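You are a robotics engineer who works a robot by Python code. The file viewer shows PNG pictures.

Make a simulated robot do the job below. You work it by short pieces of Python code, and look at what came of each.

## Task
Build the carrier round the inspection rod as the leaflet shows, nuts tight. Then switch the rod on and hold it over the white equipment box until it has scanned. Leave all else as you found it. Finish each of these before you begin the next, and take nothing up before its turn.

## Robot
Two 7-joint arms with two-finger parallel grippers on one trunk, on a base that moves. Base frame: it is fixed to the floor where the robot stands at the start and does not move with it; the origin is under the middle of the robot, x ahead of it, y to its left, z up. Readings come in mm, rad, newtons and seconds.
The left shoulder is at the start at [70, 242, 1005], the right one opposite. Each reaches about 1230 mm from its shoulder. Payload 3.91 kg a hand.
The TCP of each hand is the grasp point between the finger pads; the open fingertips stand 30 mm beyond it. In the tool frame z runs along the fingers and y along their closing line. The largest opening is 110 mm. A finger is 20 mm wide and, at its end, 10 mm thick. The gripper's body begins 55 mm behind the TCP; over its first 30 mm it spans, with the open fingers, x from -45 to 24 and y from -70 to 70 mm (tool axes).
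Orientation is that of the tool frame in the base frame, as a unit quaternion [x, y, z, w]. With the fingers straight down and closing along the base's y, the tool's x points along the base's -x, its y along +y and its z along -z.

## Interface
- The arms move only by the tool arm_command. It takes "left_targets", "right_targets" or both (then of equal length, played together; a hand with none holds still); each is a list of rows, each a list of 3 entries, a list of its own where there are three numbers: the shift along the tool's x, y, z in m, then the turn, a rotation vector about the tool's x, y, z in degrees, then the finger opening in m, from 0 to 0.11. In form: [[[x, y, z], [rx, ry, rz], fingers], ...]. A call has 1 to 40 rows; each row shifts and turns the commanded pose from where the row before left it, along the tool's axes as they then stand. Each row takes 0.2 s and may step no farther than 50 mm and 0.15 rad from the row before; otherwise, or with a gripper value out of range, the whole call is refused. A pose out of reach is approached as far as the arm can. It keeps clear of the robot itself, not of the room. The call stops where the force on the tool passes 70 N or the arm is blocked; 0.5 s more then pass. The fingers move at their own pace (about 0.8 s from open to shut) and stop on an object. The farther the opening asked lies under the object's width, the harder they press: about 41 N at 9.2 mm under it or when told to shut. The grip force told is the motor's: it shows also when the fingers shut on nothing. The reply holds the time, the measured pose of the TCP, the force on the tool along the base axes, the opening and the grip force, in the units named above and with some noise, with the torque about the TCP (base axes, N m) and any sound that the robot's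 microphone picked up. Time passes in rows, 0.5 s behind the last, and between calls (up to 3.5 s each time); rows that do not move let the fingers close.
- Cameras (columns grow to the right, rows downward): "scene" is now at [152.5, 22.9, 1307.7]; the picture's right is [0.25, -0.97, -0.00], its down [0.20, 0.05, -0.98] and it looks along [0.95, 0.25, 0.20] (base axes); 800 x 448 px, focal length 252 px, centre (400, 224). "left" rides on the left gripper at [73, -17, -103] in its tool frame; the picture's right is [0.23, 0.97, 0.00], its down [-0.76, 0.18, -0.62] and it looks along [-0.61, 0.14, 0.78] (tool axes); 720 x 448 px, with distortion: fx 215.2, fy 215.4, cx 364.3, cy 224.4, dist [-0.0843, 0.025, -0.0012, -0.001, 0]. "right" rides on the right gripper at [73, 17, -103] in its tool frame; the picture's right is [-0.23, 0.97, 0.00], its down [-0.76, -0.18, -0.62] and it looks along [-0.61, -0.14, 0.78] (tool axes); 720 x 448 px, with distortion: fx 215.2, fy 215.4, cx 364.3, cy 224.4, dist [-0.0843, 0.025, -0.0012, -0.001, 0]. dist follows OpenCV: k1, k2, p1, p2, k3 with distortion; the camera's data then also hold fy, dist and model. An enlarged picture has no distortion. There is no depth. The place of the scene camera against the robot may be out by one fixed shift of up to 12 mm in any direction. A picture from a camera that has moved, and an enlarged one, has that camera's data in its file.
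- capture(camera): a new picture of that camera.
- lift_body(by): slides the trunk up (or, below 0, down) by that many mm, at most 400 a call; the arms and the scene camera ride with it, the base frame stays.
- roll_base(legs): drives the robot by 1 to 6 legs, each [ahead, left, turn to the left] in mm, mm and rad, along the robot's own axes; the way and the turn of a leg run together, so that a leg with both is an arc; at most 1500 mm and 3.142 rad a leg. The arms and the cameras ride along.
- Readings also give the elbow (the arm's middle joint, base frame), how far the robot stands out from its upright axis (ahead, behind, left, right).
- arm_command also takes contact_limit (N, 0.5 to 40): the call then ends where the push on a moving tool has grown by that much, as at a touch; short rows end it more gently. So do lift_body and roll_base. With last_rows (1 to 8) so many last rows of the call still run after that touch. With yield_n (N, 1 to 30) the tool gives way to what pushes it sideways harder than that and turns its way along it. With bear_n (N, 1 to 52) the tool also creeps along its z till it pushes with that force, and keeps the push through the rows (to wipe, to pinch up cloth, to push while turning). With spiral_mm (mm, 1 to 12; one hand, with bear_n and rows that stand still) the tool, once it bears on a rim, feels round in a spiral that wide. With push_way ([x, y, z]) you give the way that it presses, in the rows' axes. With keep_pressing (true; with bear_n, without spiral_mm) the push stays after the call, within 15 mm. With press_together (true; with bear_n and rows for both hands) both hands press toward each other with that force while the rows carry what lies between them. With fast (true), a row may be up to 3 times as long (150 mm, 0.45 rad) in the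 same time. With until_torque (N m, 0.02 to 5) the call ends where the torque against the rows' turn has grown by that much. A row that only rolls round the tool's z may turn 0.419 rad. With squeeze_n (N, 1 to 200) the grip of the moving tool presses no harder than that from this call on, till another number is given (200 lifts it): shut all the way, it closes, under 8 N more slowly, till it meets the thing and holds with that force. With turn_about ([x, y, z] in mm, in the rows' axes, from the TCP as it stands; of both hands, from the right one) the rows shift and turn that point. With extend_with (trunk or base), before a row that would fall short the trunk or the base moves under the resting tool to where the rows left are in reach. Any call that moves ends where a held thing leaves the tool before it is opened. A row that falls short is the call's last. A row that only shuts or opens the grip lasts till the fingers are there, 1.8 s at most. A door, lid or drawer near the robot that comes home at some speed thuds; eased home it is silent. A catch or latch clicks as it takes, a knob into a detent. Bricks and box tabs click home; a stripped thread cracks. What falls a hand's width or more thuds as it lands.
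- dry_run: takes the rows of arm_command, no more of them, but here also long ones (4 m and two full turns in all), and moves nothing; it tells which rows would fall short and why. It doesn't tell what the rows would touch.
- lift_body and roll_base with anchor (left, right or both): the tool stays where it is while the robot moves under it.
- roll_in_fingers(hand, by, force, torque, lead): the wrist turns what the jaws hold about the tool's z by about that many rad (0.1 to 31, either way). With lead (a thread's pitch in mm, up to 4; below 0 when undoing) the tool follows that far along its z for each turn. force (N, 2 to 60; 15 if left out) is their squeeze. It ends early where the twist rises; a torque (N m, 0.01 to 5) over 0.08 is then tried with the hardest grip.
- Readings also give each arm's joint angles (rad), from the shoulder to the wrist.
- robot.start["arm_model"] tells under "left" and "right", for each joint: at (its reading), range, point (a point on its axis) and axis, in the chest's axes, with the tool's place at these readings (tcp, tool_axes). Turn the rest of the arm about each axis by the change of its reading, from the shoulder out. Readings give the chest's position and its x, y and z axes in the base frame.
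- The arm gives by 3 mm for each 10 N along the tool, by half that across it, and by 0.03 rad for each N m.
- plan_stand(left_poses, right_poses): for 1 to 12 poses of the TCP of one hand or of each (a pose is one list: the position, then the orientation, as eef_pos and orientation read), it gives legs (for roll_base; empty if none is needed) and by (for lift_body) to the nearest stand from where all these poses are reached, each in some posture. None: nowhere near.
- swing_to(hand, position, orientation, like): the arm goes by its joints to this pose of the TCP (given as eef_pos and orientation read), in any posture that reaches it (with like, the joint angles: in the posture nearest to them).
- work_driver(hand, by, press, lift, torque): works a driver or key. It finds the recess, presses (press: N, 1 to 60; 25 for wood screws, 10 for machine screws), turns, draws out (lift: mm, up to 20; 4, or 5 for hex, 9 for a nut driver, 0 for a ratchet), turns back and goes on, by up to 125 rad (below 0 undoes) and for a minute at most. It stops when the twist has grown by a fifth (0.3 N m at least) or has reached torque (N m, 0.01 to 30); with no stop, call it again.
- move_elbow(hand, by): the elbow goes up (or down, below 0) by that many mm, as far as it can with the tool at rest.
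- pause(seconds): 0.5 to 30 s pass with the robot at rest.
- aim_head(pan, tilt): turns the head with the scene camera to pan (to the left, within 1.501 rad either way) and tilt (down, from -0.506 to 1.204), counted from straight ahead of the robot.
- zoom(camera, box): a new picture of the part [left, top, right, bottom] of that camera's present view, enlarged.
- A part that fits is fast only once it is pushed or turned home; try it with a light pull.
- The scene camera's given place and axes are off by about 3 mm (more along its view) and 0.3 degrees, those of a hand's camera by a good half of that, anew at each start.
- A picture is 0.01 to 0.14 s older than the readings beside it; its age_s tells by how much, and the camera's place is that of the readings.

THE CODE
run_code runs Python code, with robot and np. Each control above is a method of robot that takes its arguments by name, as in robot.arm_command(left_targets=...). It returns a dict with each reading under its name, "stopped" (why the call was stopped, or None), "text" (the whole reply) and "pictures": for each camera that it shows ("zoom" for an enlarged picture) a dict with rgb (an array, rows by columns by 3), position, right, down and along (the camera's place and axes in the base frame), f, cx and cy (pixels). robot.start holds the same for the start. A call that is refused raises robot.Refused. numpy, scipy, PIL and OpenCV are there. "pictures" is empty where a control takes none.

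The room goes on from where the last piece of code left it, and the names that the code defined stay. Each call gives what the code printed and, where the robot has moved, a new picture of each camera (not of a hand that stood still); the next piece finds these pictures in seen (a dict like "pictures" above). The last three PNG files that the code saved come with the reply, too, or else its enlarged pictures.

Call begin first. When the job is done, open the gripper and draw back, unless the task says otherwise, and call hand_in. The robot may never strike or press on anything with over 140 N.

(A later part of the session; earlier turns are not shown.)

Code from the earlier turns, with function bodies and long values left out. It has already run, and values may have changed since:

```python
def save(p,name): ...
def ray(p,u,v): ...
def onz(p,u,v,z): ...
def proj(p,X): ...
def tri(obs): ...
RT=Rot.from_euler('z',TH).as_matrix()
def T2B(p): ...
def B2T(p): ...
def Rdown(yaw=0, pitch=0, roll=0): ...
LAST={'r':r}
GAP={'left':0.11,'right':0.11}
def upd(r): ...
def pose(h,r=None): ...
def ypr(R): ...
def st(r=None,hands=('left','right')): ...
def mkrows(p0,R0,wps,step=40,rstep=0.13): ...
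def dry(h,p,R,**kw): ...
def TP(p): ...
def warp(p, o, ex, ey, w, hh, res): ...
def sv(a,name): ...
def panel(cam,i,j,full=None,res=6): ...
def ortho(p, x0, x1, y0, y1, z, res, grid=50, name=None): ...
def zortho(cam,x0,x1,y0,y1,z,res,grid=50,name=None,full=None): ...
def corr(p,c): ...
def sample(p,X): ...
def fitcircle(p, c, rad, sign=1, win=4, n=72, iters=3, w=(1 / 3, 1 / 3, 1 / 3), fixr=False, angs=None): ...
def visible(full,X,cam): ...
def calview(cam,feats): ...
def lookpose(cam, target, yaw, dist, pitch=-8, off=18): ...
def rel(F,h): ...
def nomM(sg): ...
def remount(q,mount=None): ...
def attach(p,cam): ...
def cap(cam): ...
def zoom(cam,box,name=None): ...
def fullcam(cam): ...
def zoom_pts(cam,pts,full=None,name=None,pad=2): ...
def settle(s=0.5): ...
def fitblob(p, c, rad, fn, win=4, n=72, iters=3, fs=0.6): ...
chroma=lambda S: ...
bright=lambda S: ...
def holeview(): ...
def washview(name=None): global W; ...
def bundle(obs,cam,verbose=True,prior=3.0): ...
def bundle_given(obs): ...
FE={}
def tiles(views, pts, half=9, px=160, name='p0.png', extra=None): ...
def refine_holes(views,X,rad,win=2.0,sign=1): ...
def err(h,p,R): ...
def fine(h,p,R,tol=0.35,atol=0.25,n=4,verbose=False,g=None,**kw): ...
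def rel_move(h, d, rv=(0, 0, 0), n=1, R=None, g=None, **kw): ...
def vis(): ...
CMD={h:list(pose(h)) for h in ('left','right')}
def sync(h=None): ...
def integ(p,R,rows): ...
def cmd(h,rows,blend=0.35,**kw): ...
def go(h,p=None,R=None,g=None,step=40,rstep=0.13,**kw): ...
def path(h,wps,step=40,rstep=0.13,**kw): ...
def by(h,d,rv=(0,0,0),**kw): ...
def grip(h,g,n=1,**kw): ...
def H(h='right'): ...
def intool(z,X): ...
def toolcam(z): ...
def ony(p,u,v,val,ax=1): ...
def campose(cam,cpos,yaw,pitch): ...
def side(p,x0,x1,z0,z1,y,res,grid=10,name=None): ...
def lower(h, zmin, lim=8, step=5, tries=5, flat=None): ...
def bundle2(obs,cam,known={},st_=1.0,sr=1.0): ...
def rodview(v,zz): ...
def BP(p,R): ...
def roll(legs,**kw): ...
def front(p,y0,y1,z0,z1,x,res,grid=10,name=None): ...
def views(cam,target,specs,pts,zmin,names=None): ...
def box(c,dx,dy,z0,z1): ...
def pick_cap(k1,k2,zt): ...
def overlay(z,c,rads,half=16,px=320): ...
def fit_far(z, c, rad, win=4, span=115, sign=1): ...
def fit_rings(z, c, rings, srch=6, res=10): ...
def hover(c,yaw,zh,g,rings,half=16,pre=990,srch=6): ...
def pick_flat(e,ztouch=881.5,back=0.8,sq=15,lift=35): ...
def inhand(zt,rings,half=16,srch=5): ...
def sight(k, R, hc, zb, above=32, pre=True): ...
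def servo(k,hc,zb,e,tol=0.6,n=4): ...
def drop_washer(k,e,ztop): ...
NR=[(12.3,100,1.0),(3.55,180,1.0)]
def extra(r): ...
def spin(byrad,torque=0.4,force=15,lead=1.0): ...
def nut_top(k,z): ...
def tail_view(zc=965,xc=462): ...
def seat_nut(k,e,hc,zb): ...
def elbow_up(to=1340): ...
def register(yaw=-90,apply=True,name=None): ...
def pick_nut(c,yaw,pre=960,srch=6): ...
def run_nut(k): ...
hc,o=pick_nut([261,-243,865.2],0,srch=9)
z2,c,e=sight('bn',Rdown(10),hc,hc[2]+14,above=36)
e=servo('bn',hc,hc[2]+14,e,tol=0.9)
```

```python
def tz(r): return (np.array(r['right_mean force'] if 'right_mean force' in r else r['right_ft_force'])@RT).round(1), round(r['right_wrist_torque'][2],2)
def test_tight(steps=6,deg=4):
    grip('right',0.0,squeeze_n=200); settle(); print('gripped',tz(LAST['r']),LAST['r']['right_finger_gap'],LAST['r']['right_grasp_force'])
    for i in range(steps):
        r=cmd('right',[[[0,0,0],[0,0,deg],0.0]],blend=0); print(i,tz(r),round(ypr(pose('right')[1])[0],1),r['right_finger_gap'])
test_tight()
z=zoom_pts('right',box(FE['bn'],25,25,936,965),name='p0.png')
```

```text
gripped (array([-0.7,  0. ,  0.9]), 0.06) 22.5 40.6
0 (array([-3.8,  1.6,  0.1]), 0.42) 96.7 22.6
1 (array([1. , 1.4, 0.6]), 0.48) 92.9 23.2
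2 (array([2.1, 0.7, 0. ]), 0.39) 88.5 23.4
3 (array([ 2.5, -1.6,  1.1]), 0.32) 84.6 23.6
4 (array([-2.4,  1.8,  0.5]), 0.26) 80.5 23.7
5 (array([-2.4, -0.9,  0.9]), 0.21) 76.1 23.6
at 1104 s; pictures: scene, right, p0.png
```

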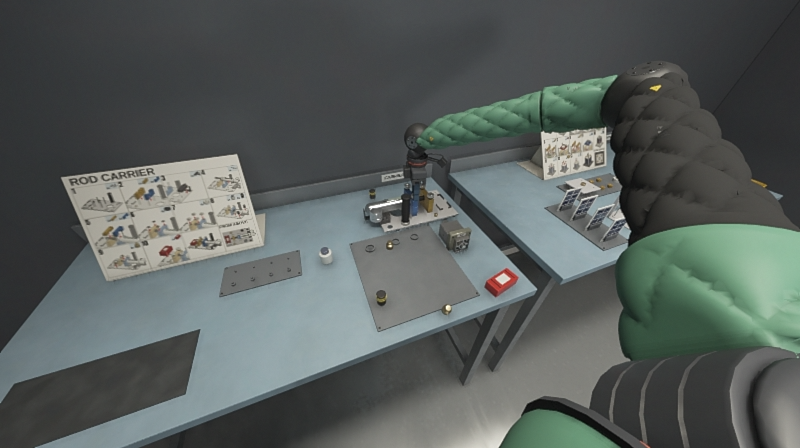

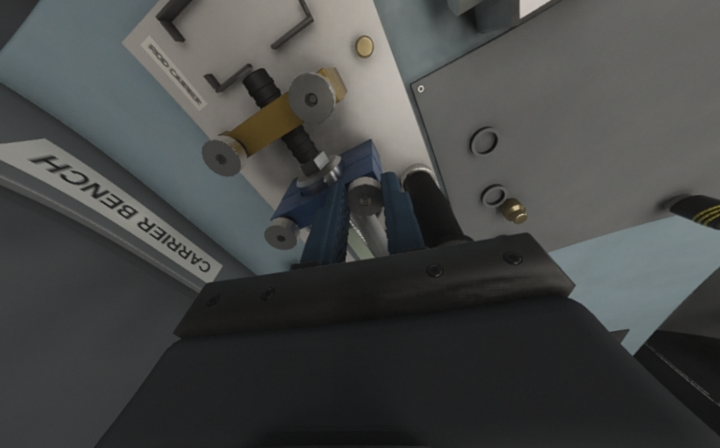

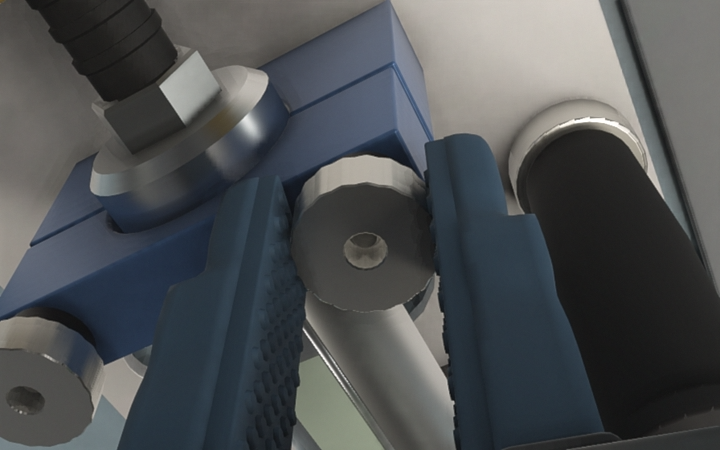

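```python
grip('right',0.036); by('right',[0,0,45],step=20)
for k in ('bf','yf','yn'):
    top=FE[k][2]+4.2; R=Rdown(-200)
    go('right',[CMD['right'][0][0],CMD['right'][0][1],1030],R)
    go('right',[FE[k][0]-0.5,FE[k][1],1030],R); go('right',[FE[k][0]-0.5,FE[k][1],top+18.5],R,step=12,contact_limit=5); settle()
    if LAST['r']['stopped']: break
    c,o,z=inhand(pose('right')[0][2]-top,NR)
    by('right',R@[c[0],c[1],0],blend=0)
    print(k); test_tight(steps=5)
    grip('right',0.036); by('right',[0,0,45],step=20)
elbow_up()
zr=tail_view()
_=side(zr,405,520,905,970,-1169.6,9,10,'p1.png')
```

```text
in hand [-0.8  1.2 18.4] 4.54
bf
gripped (array([ 0.1, -1.9,  0.2]), 0.02) 23.6 40.7
0 (array([-0.9, -2.5,  0.2]), 0.16) 156.6 23.6
1 (array([-0.3, -1.5,  0.6]), 0.16) 152.2 23.5
2 (array([-0.5, -1.8,  0.5]), 0.07) 148.3 23.4
3 (array([2.2, 0.9, 1.7]), -0.05) 144.2 23.0
4 (array([-1. ,  1.9,  0.3]), -0.1) 139.9 22.5
in hand [ 0.8 -0.4 18.9] 4.69
yf
gripped (array([ 0.9, -0.5,  0.8]), 0.1) 23.3 41.0
0 (array([ 0.8, -2.4,  1.5]), 0.39) 156.6 23.3
1 (array([ 1.6, -2.7,  2.4]), 0.31) 152.8 23.3
2 (array([ 0.7, -2.6,  0.4]), 0.34) 148.9 23.3
3 (array([ 0.2, -5.5,  0.1]), 0.39) 144.8 23.3
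4 (array([-2.3, -4.4,  0.8]), 0.47) 141.1 23.4
in hand [-1.5   1.6  20.69] 3.88
yn
gripped (array([ 0.2, -1.1,  0. ]), 0.01) 23.7 41.1
0 (array([-0.5, -2. , -0.6]), 0.01) 156.2 23.1
1 (array([-1.3, -1.4,  0.5]), -0.05) 152.1 22.6
2 (array([0.1, 0.8, 0.4]), 0.1) 148.1 22.5
3 (array([-1.1,  2.7,  1.9]), 0.18) 144.7 22.0
4 (array([-1.6,  2.9,  0.7]), 0.33) 140.6 22.0
t 1148.3 stopped: None baseT [-407.5 -746.5] -0.011 trunk [-700.0, 240.0]
  right [  479.5 -1259.7   952.2] ypr [90.2 50.  -0.3] F [-0.1 -0.3  0.5] T [-0.01  0.01  0.01] gap 110.0 g 0.1 q [ 1.5   0.97 -1.81  1.09 -0.56  1.31  1.4 ]
at 1148 s; pictures: scene, right, p1.png
```

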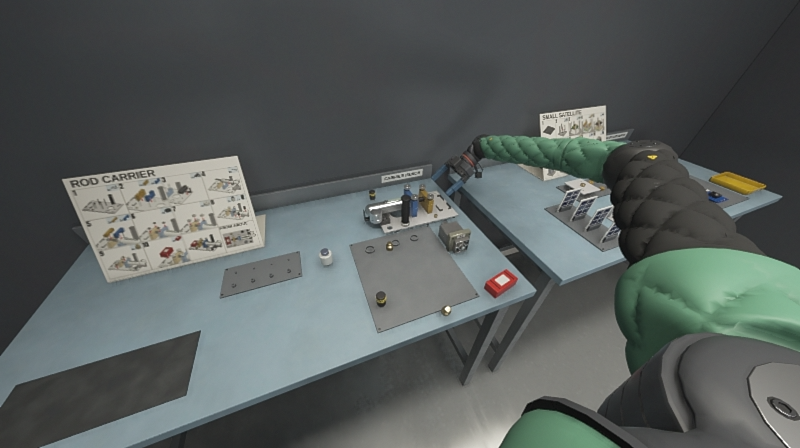

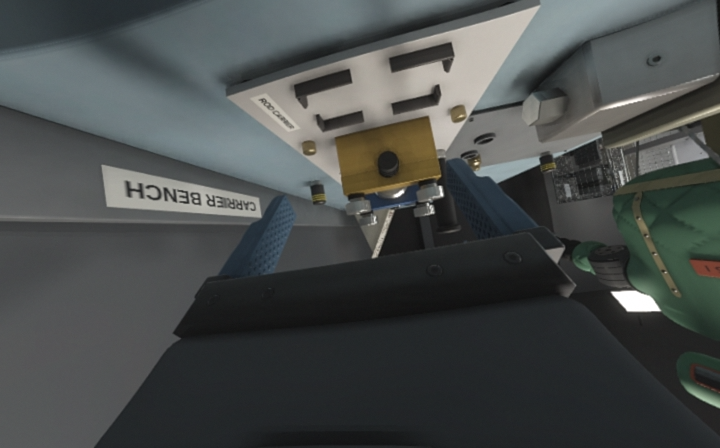

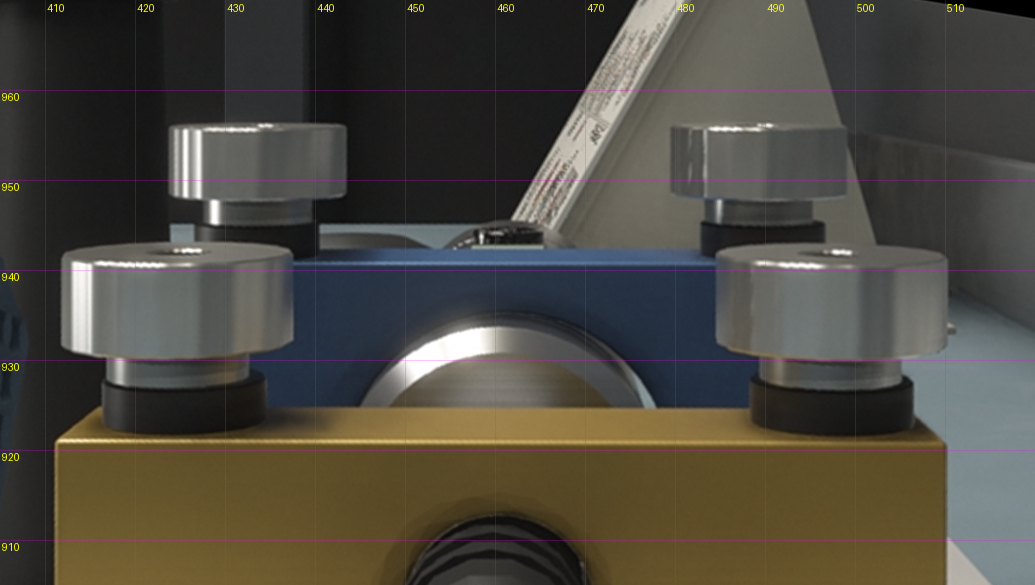

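```python
path('right',[([480,-1270,1060],Rdown(-270,30),0.11),([440,-1150,1080],Rdown(-180),0.11),([250,-850,1070],Rdown(-60),0.11),([200,-760,1040],Rdown(0,20),0.11)])
pS,RS=campose('right',[100,-745,935],0,50); print(pS)
go('right',pS,RS,step=25); settle(); H()
ZW=zoom_pts('right',box([309,-758],22,25,848,915),name='p0.png')
a_=front(ZW,-790,-726,842,920,309,9,10)
pS,RS=campose('right',[103,-660,935],-90,50); print(pS)
path('right',[([190,-740,1040],Rdown(0,30)),([120,-740,1040],Rdown(-90,30)),(pS,RS)]); settle(); H()
ZB=zoom_pts('right',box([103.5,-873],20,20,850,905),name='p1.png')
b_=side(ZB,72,136,842,920,-873,9,10)
sv(np.hstack([a_,b_]),'p2.png')
```

```text
[ 225.503 -762.38   924.758]
t 1160.3 stopped: None baseT [-407.4 -746.5] -0.011 trunk [-700.0, 240.0]
  right [ 227.2 -762.7  923.9] ypr [-0.4 50.   0.3] F [-0.1 -0.4 -0.6] T [0.01 0.03 0.01] gap 110.0 g 0.0 q [ 1.68  0.45 -2.15  2.26 -2.7   1.47 -1.03]
[  85.62  -785.503  924.758]
t 1165.6 stopped: None baseT [-407.4 -746.5] -0.009 trunk [-700.0, 240.0]
  right [  85.3 -786.7  925.7] ypr [-90.1  49.8  -0.1] F [-0.1 -0.3 -0.5] T [ 0.    0.01 -0.02] gap 110.0 g 0.0 q [ 1.79  0.13 -2.21  2.11 -1.41  1.76  0.32]
at 1166 s; pictures: scene, right, p0.png, p1.png, p2.png
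```

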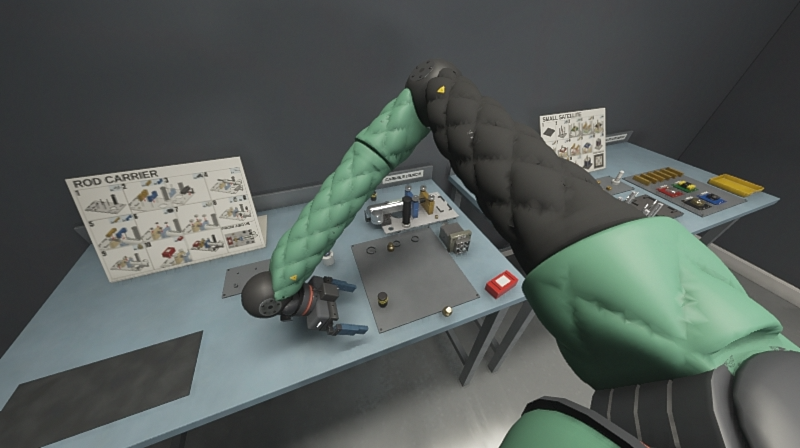

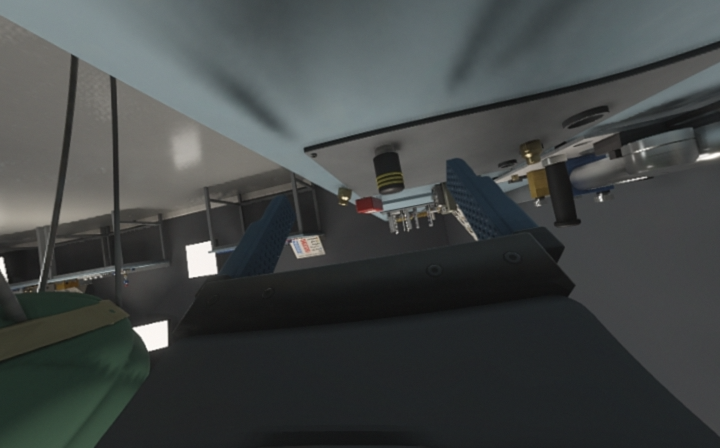

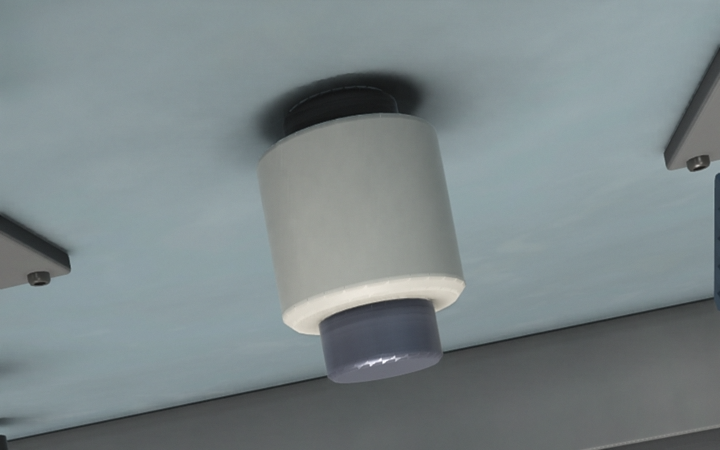

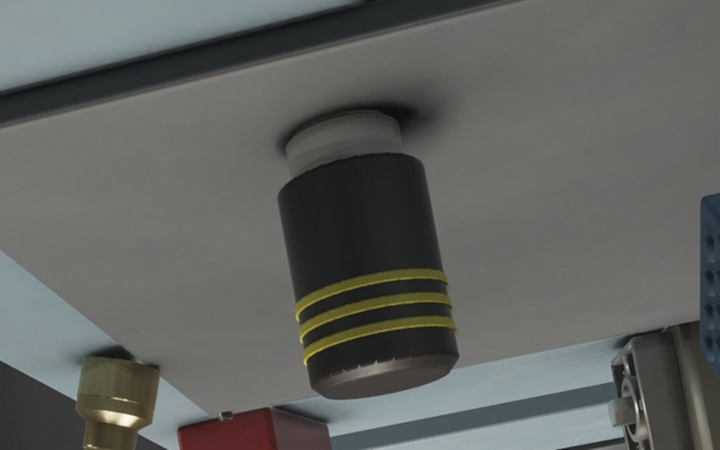

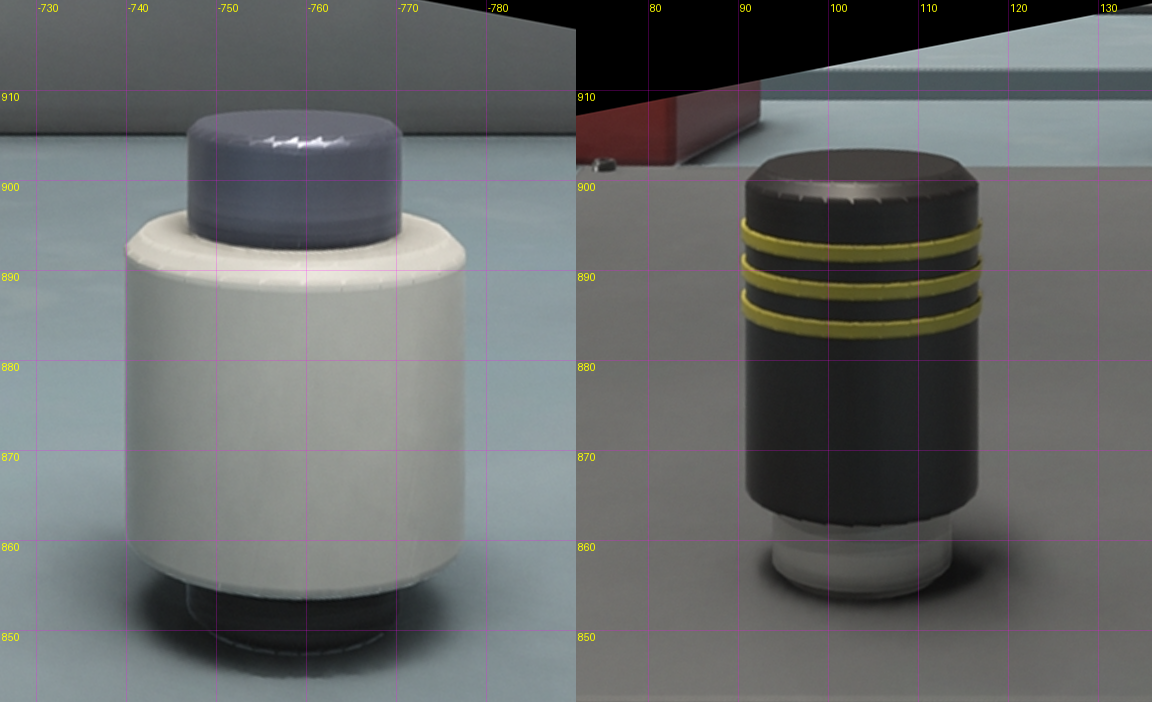

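```python
path('right',[([100,-760,1040],Rdown(-90,30)),([290,-758,1030],Rdown(0),0.056)])
SR=[(11.7,100,1.0)]
z,cc,e=hover([309,-758.7,906],0,965,0.056,SR,pre=None,half=22)
o1=overlay(z,cc,[11.7],half=24)
c2,qq=fit_rings(z,[cc[0],cc[1],892.5],[(18.8,100,1.0)],4); print('body',c2,qq)
sv(np.hstack([o1,overlay(z,c2,[18.8],half=24)]),'p0.png'); H()
```

```text
seen [ 310.  -758.6  906. ] q 3.05 in tool [-0.65  0.26 59.5 ]
body [ 310.5 -758.5  892.5] 3.2334930430666478
t 1171.7 stopped: None baseT [-407.4 -746.5] -0.011 trunk [-704.0, 236.0]
  right [ 309.3 -758.9  965.5] ypr [ 0.3 -0.   0. ] F [0.7 0.3 0. ] T [ 0.01 -0.02 -0.01] gap 55.7 g 0.1 q [ 1.67  0.5  -1.89  1.85 -1.56  1.28 -1.82]
at 1172 s; pictures: scene, right, p0.png
```

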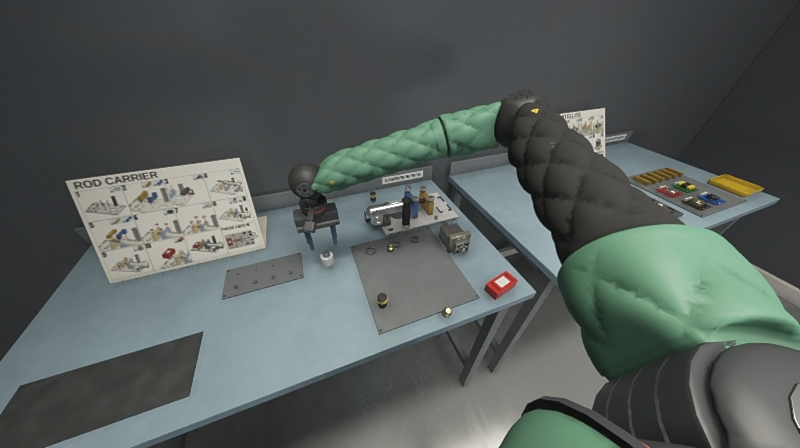

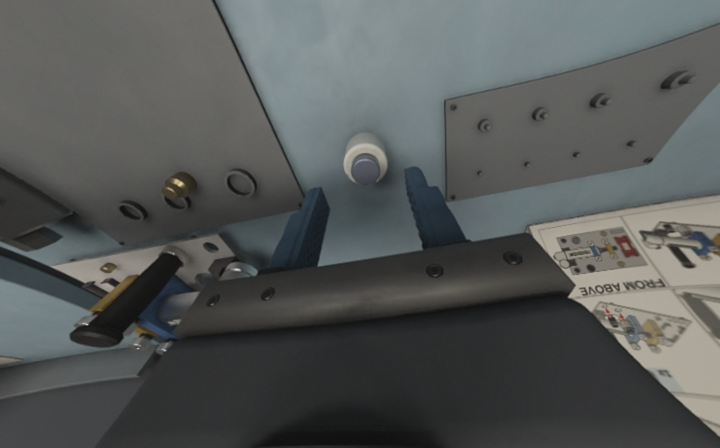

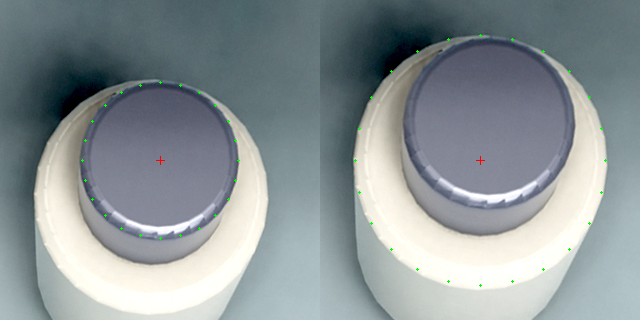

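```python
R=CMD['right'][1]
by('right',R@[e[0]-0.2,e[1],0],blend=0)
by('right',[0,0,-(e[2]+3)],step=10,contact_limit=5,blend=0); H()
grip('right',0.0,squeeze_n=200); H()
zt=pose('right')[0][2]-906
by('right',[0,0,40],step=10); H()
hc,o,z=inhand(zt,SR,half=24)
c2,qq=fit_rings(toolcam(z),[hc[0],hc[1],zt+13.5],[(18.8,180,1.0)],3); print('body',c2,qq)
o=np.hstack([o,overlay(toolcam(z),c2,[18.8],half=24)])
ZPL=865.6
def sight_hole(k,R,hc,zb,rad,above,pre=True,via=None):
    s=np.r_[FE[k][:2],ZPL]; t=s-R@[hc[0],hc[1],zb]
    if pre:
        p0,R0=CMD['right']
        path('right',[([p0[0],p0[1],1075],R0)]+(via or [])+[([t[0],t[1],1080],R)])
    go('right',t+[0,0,above],R,step=25); settle()
    return look_hole(k,hc,zb,rad)
def look_hole(k,hc,zb,rad):
    s=np.r_[FE[k][:2],ZPL]
    z=zoom_pts('right',box(s,rad+14,rad+14,s[2],s[2]))
    c,qq=fit_rings(z,s,[(rad,180,1.0)],srch=4,res=10)
    p,Rm=pose('right'); e=c-(p+Rm@[hc[0],hc[1],zb]); print('hole seen',c.round(2),'q',round(qq,2),'to go',e.round(2))
    return z,c,e
zb=zt+54.7
z2,c,e=sight_hole('Hb',Rdown(0),hc,zb,12.55,75)
sv(np.hstack([o,overlay(z2,c,[12.55],half=20)]),'p0.png'); H()
```

```text
t 1174.9 stopped: None baseT [-407.4 -746.5] -0.011 trunk [-704.0, 236.0]
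  right [ 310.1 -758.4  903.6] ypr [ 0.3 -0.   0. ] F [ 0.1 -0.1 -0.1] T [-0.02  0.01  0.01] gap 55.7 g 0.1 q [ 1.6   0.48 -1.92  1.82 -1.64  1.24 -1.81]
t 1175.9 stopped: None baseT [-407.4 -746.5] -0.011 trunk [-704.0, 236.0]
  right [ 310.5 -757.9  903.6] ypr [-0.2 -0.  -0.2] F [ 0.7 -0.5 -0.6] T [ 0.01 -0.   -0.04] gap 36.3 g 41.1 q [ 1.6   0.48 -1.92  1.82 -1.63  1.24 -1.8 ]
t 1177.1 stopped: None baseT [-407.4 -746.5] -0.011 trunk [-704.0, 236.0]
  right [ 310.  -758.3  944.4] ypr [-0.2 -0.  -0.2] F [-0.1  0.5 -1.4] T [ 0.01 -0.    0.01] gap 36.3 g 41.0 q [ 1.65  0.49 -1.9   1.84 -1.58  1.26 -1.81]
in hand [-0.6  0.2 -2.4] 3.63
body [-0.7  0.  11.1] 1.8107650605850139
hole seen [  524.66 -1050.11   865.6 ] q 3.96 to go [ -2.28  -0.09 -74.6 ]
t 1182.4 stopped: None baseT [-407.4 -746.5] -0.011 trunk [-701.0, 239.0]
  right [  526.4 -1050.1   992.5] ypr [-0.2 -0.  -0.2] F [ 0.4 -0.3 -1. ] T [ 0.    0.02 -0.03] gap 36.3 g 41.3 q [ 1.64  0.69 -1.82  1.34 -1.47  1.38 -2.51]
at 1182 s; pictures: scene, right, p0.png
```

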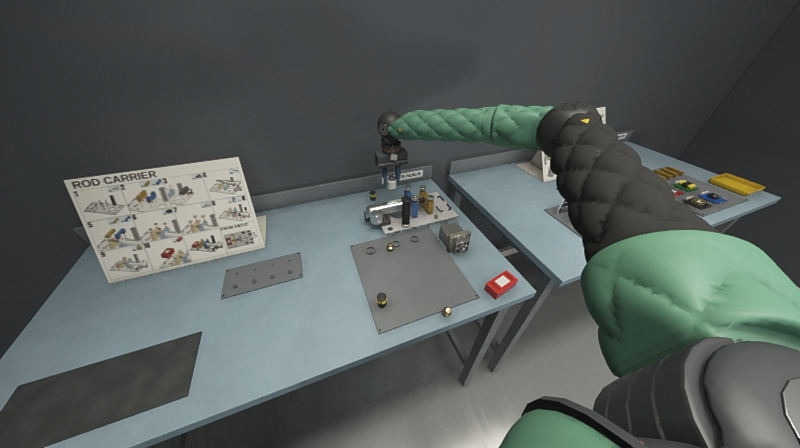

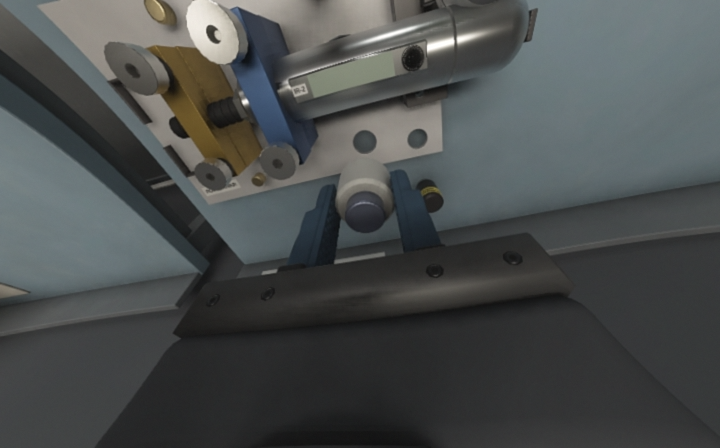

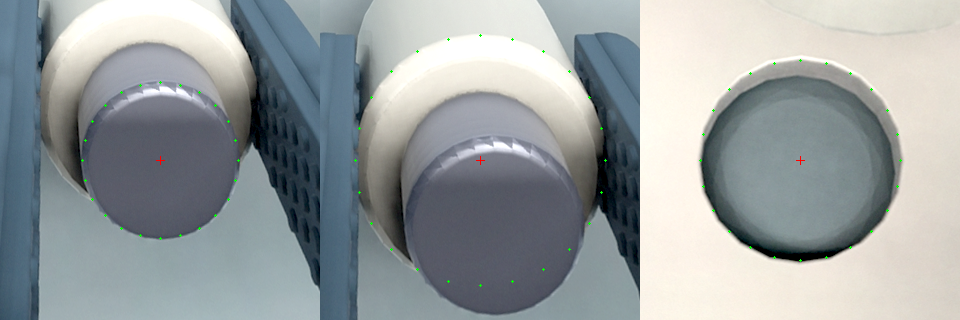

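```python
zz=zoom_pts('right',[[x,y,ZPL] for x in (505,552) for y in (-975,-1068)])
cb,_=fit_rings(zz,c,[(12.85,180,1.0)],srch=3); ca,_=fit_rings(zz,np.r_[FE['Ha'][:2],ZPL],[(10.85,180,1.0)],srch=4); print(cb,ca)
AB=cb-ca
o=np.hstack([overlay(zz,cb,[12.85],half=20),overlay(zz,ca,[10.85],half=20)])
p,Rm=pose('right'); e=cb-(p+Rm@[hc[0],hc[1],zb])
by('right',[e[0],e[1],e[2]+3],step=15,blend=0); settle(); H()
zz=zoom_pts('right',box(ca,22,22,ZPL,ZPL))
ca2,qq=fit_rings(zz,ca,[(10.85,180,1.0)],srch=4)
p,Rm=pose('right'); e=ca2+AB-(p+Rm@[hc[0],hc[1],zb]); print(ca2,qq,'to go',e)
sv(np.hstack([o,overlay(zz,ca2,[10.85],half=20)]),'p0.png')
```

```text
[  524.913 -1050.056   865.6  ] [ 533.904 -995.173  865.6  ]
t 1184.4 stopped: None baseT [-407.4 -746.5] -0.011 trunk [-706.0, 234.0]
  right [  523.3 -1049.2   921.7] ypr [-0.2 -0.  -0.2] F [-0.1 -0.1 -0.9] T [ 0.01 -0.    0.03] gap 36.3 g 41.2 q [ 1.57  0.68 -1.85  1.32 -1.51  1.3  -2.51]
[ 533.454 -994.923  865.6  ] 2.828406211393275 to go [ 0.527 -0.631 -3.8  ]
at 1184 s; pictures: scene, right, p0.png
```

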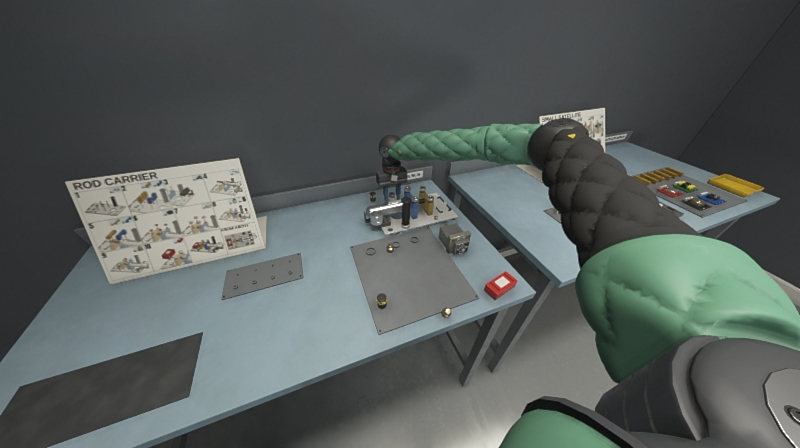

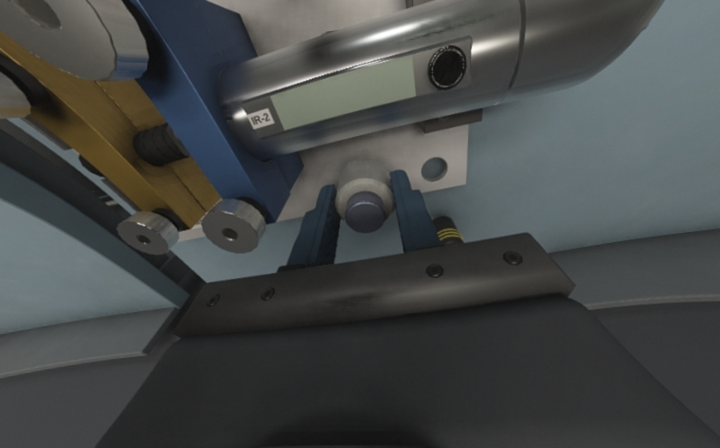

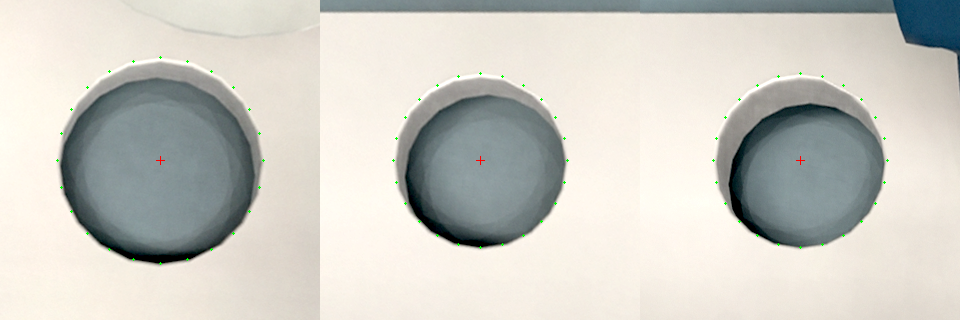

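```python
by('right',[e[0],e[1],0],blend=0)
by('right',[0,0,-16],step=1.5,contact_limit=6,blend=0); H()
print('depth',ZPL-(pose('right')[0][2]-zb))
```

```text
> heard: snap
t 1187.4 stopped: None baseT [-407.4 -746.5] -0.009 trunk [-706.0, 234.0]
  right [  524.4 -1050.3   908.3] ypr [-0.2  0.2 -0. ] F [0.8 1.4 5.3] T [ 0.06  0.04 -0.02] gap 36.3 g 40.9 q [ 1.55  0.67 -1.85  1.3  -1.51  1.28 -2.52]
depth 9.600000000000136
at 1187 s; pictures: scene, right
```

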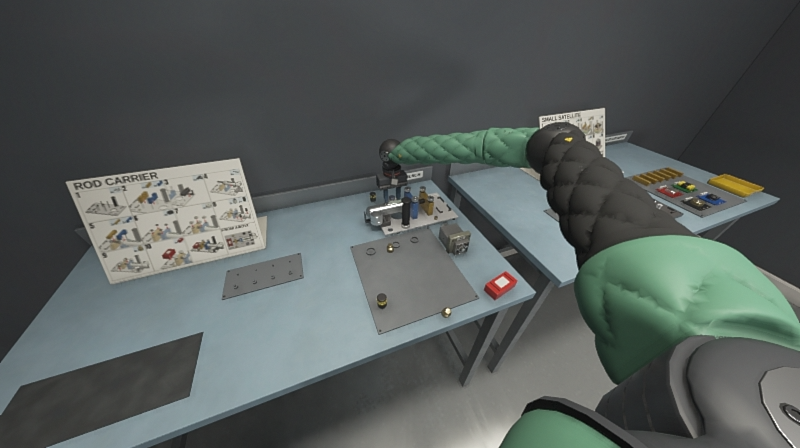

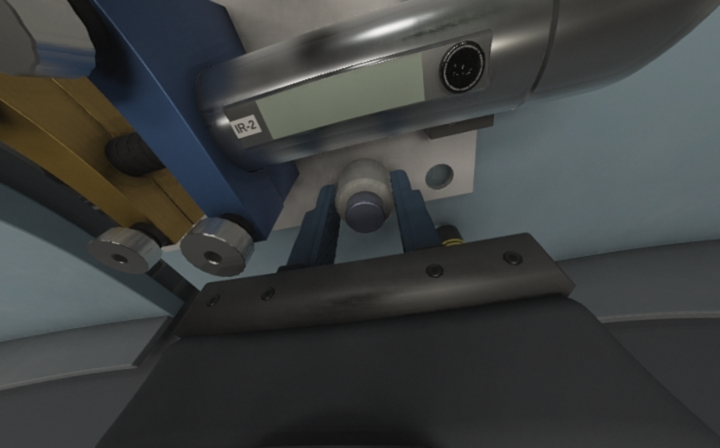

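```python
def fz(): 
    r=settle(); return round(float(r['right_mean force'][2]),1), round(float(pose('right')[0][2]),1)
def press_pull(push=2.5,pull=4.0):
    by('right',[0,0,-push],step=1,blend=0); print('push',fz())
    F=fz()[0]
    by('right',[0,0,max(F,0)*0.35+0.3],blend=0); print('zero',fz())
    for i in range(3):
        by('right',[0,0,0.8],blend=0); f=fz(); print('pull',f)
        if f[0]<-pull: break
    by('right',[0,0,min(0,f[0]+0.5)*0.35],blend=0); print('back',fz())
press_pull()
```

```text
push (9.0, 908.2)
zero (3.4, 908.2)
pull (1.1, 908.2)
pull (0.9, 908.2)
pull (-1.1, 908.2)
back (-1.0, 908.2)
at 1193 s; pictures: scene
```

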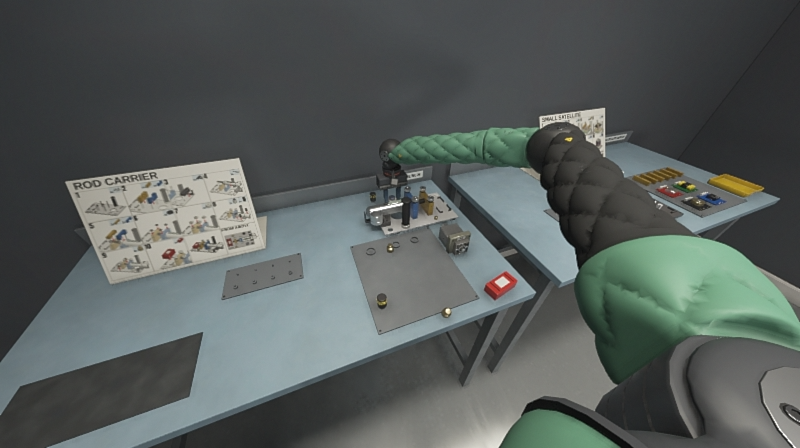

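```python
by('right',[0,0,1.6],blend=0); f=fz(); print('pull',f)
by('right',[0,0,-1.8],blend=0); print(fz())
grip('right',0.05); sync('right'); by('right',[0,0,70],step=15); by('right',[0,0,50]); settle()
PR=[(13.0,100,1.0),(11.0,180,0.7)]
z=zoom_pts('right',box([590,-985],35,35,851,897),name='p0.png')
c,qq=fit_rings(z,[590,-985,895.5],PR,srch=12); print(c,qq); sv(overlay(z,c,[13,11],half=24),'p1.png')
```

```text
pull (-5.0, 908.2)
(-1.5, 908.2)
[ 592.1 -991.3  895.5] 1.7266186585910976
at 1199 s; pictures: scene, right, p0.png, p1.png
```

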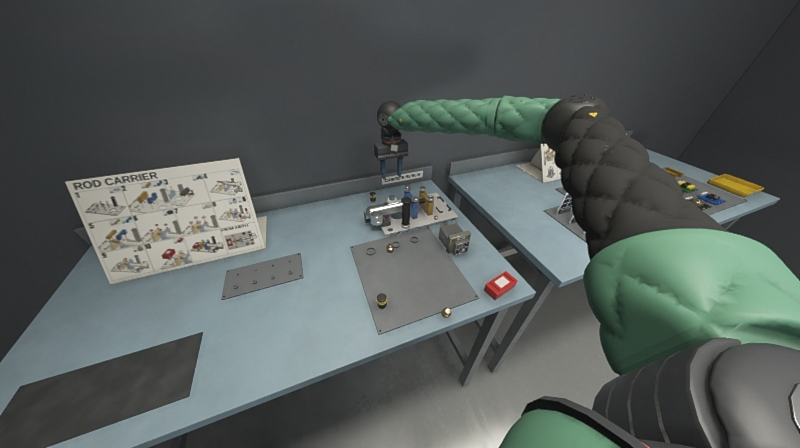

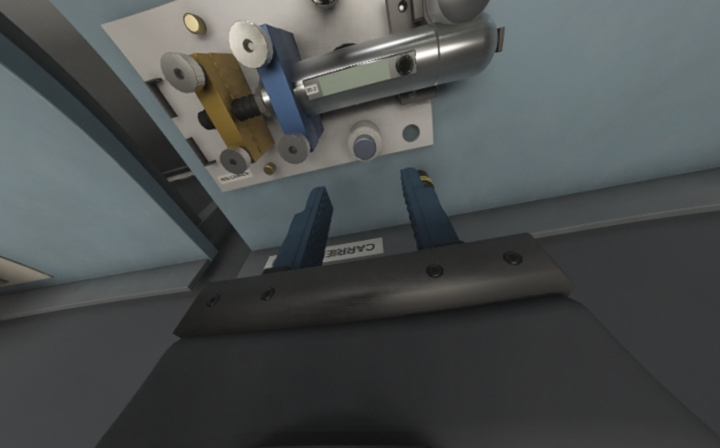

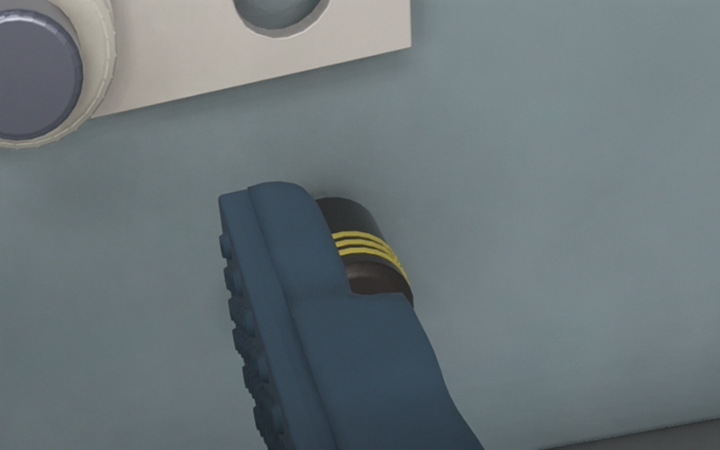

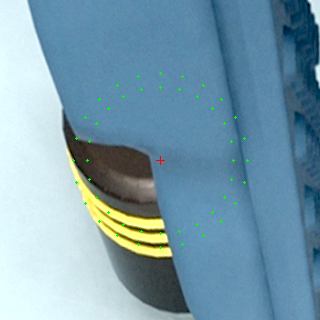

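```python
z,cc,e=hover([590,-988,896.3],0,960,0.044,[(11.0,180,1.0)],pre=1010,half=22,srch=9)
c2,qq=fit_rings(z,[cc[0],cc[1],894.3],[(13.0,95,1.0)],3); print(c2,qq)
sv(np.hstack([overlay(z,cc,[11],half=20),overlay(z,c2,[13],half=20)]),'p0.png'); H()
```

```text
seen [ 590.8 -987.9  896.3] q 2.16 in tool [ 1.46 -0.93 63.5 ]
[ 593.8 -987.8  894.3] 1.2168088416725213
t 1201.9 stopped: None baseT [-407.4 -746.5] -0.011 trunk [-706.0, 234.0]
  right [ 592.3 -987.2  959.8] ypr [-0.2  0.   0.2] F [-0.1  0.2  0.9] T [ 0.02 -0.02  0.03] gap 44.3 g 0.1 q [ 1.57  0.51 -1.79  1.09 -1.47  1.36 -2.57]
at 1202 s; pictures: scene, right, p0.png
```

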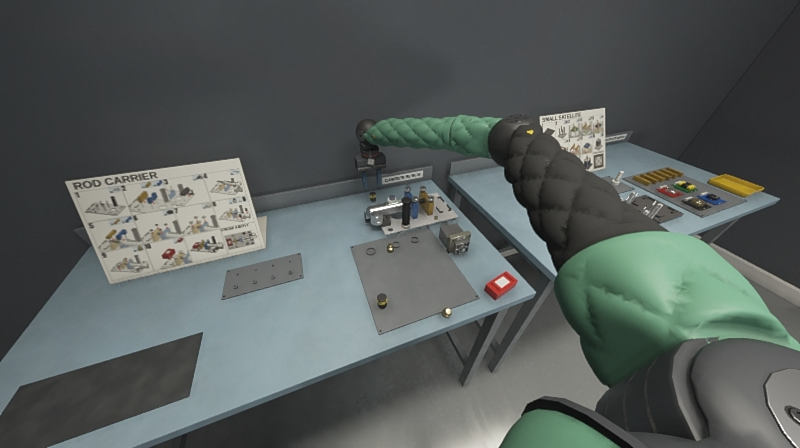

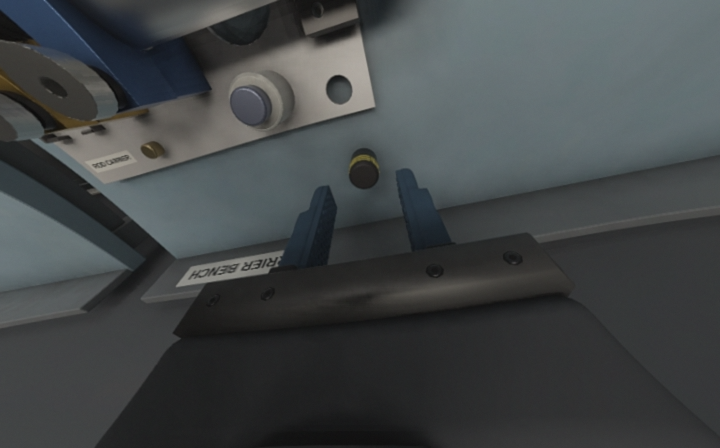

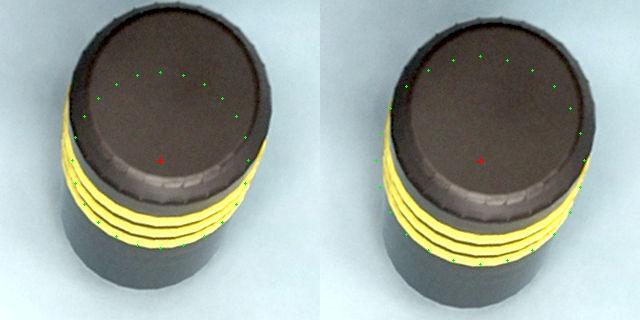

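```python
PR=[(12.8,80,1.0)]
c2,qq=fit_rings(z,[598.7,-989.3,894.5],PR,3); print(c2,qq)
z,cc,e=hover(c2,0,950,0.044,PR,pre=None,half=22,srch=3)
sv(overlay(z,cc,[12.8],half=20),'p0.png'); H()
```

```text
[ 598.7 -989.3  894.5] 3.3089560257680453
seen [ 598.6 -990.3  894.5] q 3.54 in tool [-0.08 -0.47 55.1 ]
t 1203.1 stopped: None baseT [-407.4 -746.5] -0.011 trunk [-706.0, 234.0]
  right [ 598.5 -990.   949.6] ypr [-0.2  0.   0.2] F [-1.1 -0.4  1. ] T [-0.01 -0.02 -0.03] gap 44.3 g 0.1 q [ 1.56  0.49 -1.79  1.06 -1.47  1.36 -2.59]
at 1203 s; pictures: scene, right, p0.png
```

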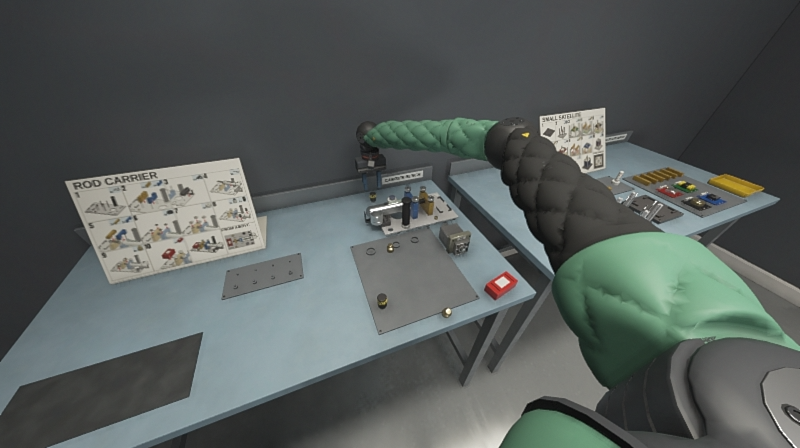

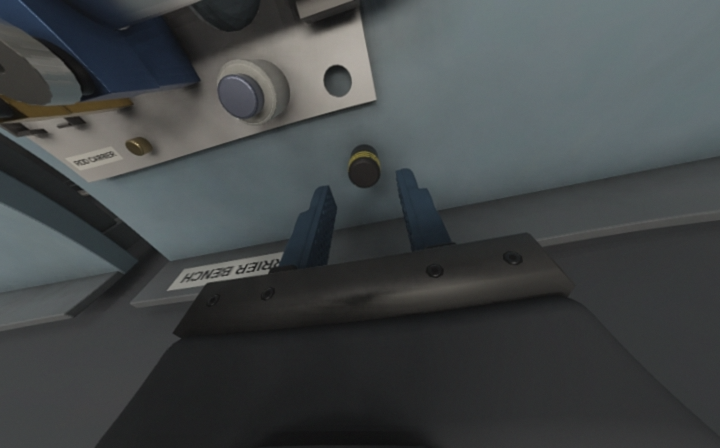

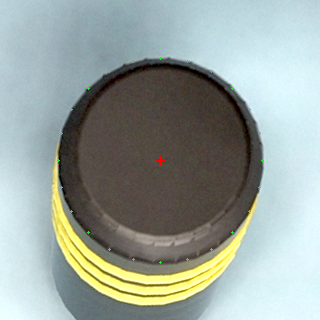

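```python
def pick_plug(e,zsh,depth=9.5):
    R=CMD['right'][1]
    by('right',R@[e[0],e[1],0],blend=0)
    by('right',[0,0,-(e[2]-depth)],step=10,contact_limit=5,blend=0); H()
    grip('right',0.0,squeeze_n=200); H()
    zt=pose('right')[0][2]-zsh
    by('right',[0,0,40],step=10); H()
    hc,o,z=inhand(zt,PR,half=20,srch=3)
    return hc,o,zt+43.2
hc,o,zb=pick_plug(e,894.5)
FE['Ha'][:2]=ca2[:2]
go('right',[598,-990,1000],Rdown(0),step=25)
z2,c,e=sight_hole('Ha',Rdown(0),hc,zb,10.85,60,pre=False)
sv(np.hstack([o,overlay(z2,c,[10.85],half=20)]),'p0.png'); H()
```

```text
t 1206.0 stopped: None baseT [-407.4 -746.5] -0.011 trunk [-706.0, 234.0]
  right [ 599.9 -990.2  904.5] ypr [-0.2  0.   0.2] F [-0.3 -0.5 -0.2] T [-0.01 -0.01 -0.01] gap 44.3 g 0.0 q [ 1.52  0.48 -1.82  1.03 -1.46  1.3  -2.6 ]
t 1207.2 stopped: None baseT [-407.4 -746.5] -0.011 trunk [-706.0, 234.0]
  right [ 600.4 -990.2  904.3] ypr [-0.2 -0.1  0.1] F [ 0.2 -0.1 -0.4] T [-0.01  0.03 -0.02] gap 24.2 g 40.9 q [ 1.52  0.48 -1.82  1.02 -1.46  1.31 -2.61]
t 1208.4 stopped: None baseT [-407.4 -746.5] -0.011 trunk [-706.0, 234.0]
  right [ 597.7 -989.3  944.3] ypr [-0.2 -0.1  0.1] F [-0.1  0.5 -0.6] T [-0.02  0.02 -0.02] gap 24.2 g 41.5 q [ 1.56  0.49 -1.81  1.06 -1.46  1.35 -2.59]
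in hand [-0.2  0.   9.8] 2.91
hole seen [ 533.8  -994.27  865.6 ] q 3.1 to go [  1.03   1.86 -60.9 ]
t 1211.0 stopped: None baseT [-407.4 -746.5] -0.011 trunk [-706.0, 234.0]
  right [ 532.6 -996.2  979.5] ypr [-0.2 -0.1  0.1] F [0.1 0.1 0.6] T [ 0.03 -0.03 -0.02] gap 24.2 g 41.1 q [ 1.61  0.62 -1.81  1.32 -1.48  1.36 -2.46]
at 1211 s; pictures: scene, right, p0.png
```

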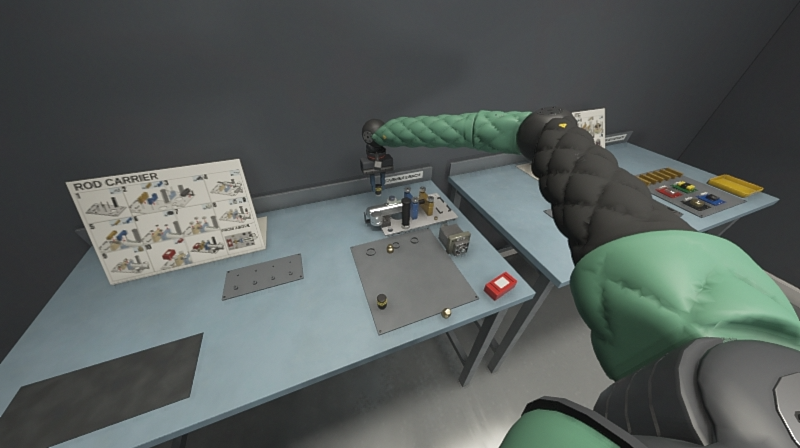

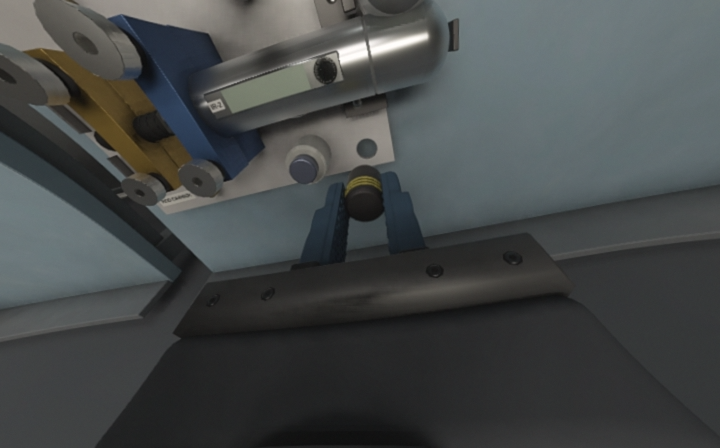

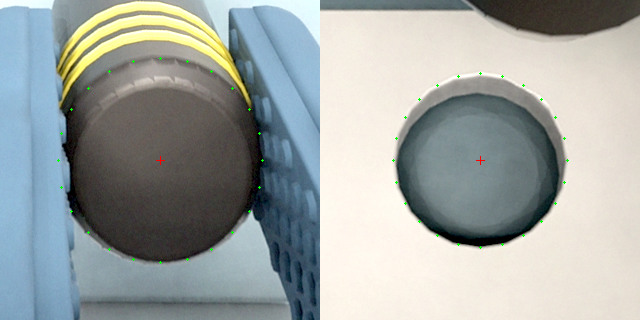

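```python
def insert(k,e,hc,zb,rad,full=8.0):
    by('right',[e[0],e[1],-8],blend=0); settle()
    z,c,e=look_hole(k,hc,zb,rad)
    by('right',[e[0]*0.8,e[1]*0.8,e[2]+3],step=15,blend=0); H()
    by('right',[0,0,-(3+full+3.5)],step=1.5,contact_limit=6,blend=0); H()
    d=ZPL-(pose('right')[0][2]-zb); print('depth',d)
    return d
def spiral(mm=3,n=8):
    r=cmd('right',[[[0,0,0],[0,0,0],GAP['right']]]*3,bear_n=n,spiral_mm=mm); H(); return r
d=insert('Ha',e,hc,zb,10.85)
```

```text
hole seen [ 534.3  -995.67  865.6 ] q 3.0 to go [ -1.07  -0.78 -52.4 ]
t 1213.3 stopped: None baseT [-407.4 -746.5] -0.011 trunk [-700.0, 240.0]
  right [ 534.3 -994.6  920.5] ypr [ 0.3  0.2 -0.3] F [-0.2  0.4 -1. ] T [ 0.04 -0.01 -0.01] gap 24.2 g 41.0 q [ 1.56  0.61 -1.83  1.29 -1.51  1.31 -2.47]
  > heard: snap
t 1215.5 stopped: None baseT [-407.4 -746.5] -0.011 trunk [-700.0, 240.0]
  right [ 533.3 -994.   908.8] ypr [ 0.3  0.1 -0.2] F [-0.6  0.2  1.6] T [ 0.02  0.06 -0.01] gap 24.2 g 40.9 q [ 1.55  0.6  -1.83  1.29 -1.52  1.3  -2.48]
depth 9.800000000000068
at 1216 s; pictures: scene, right, 894_zoom.png
```

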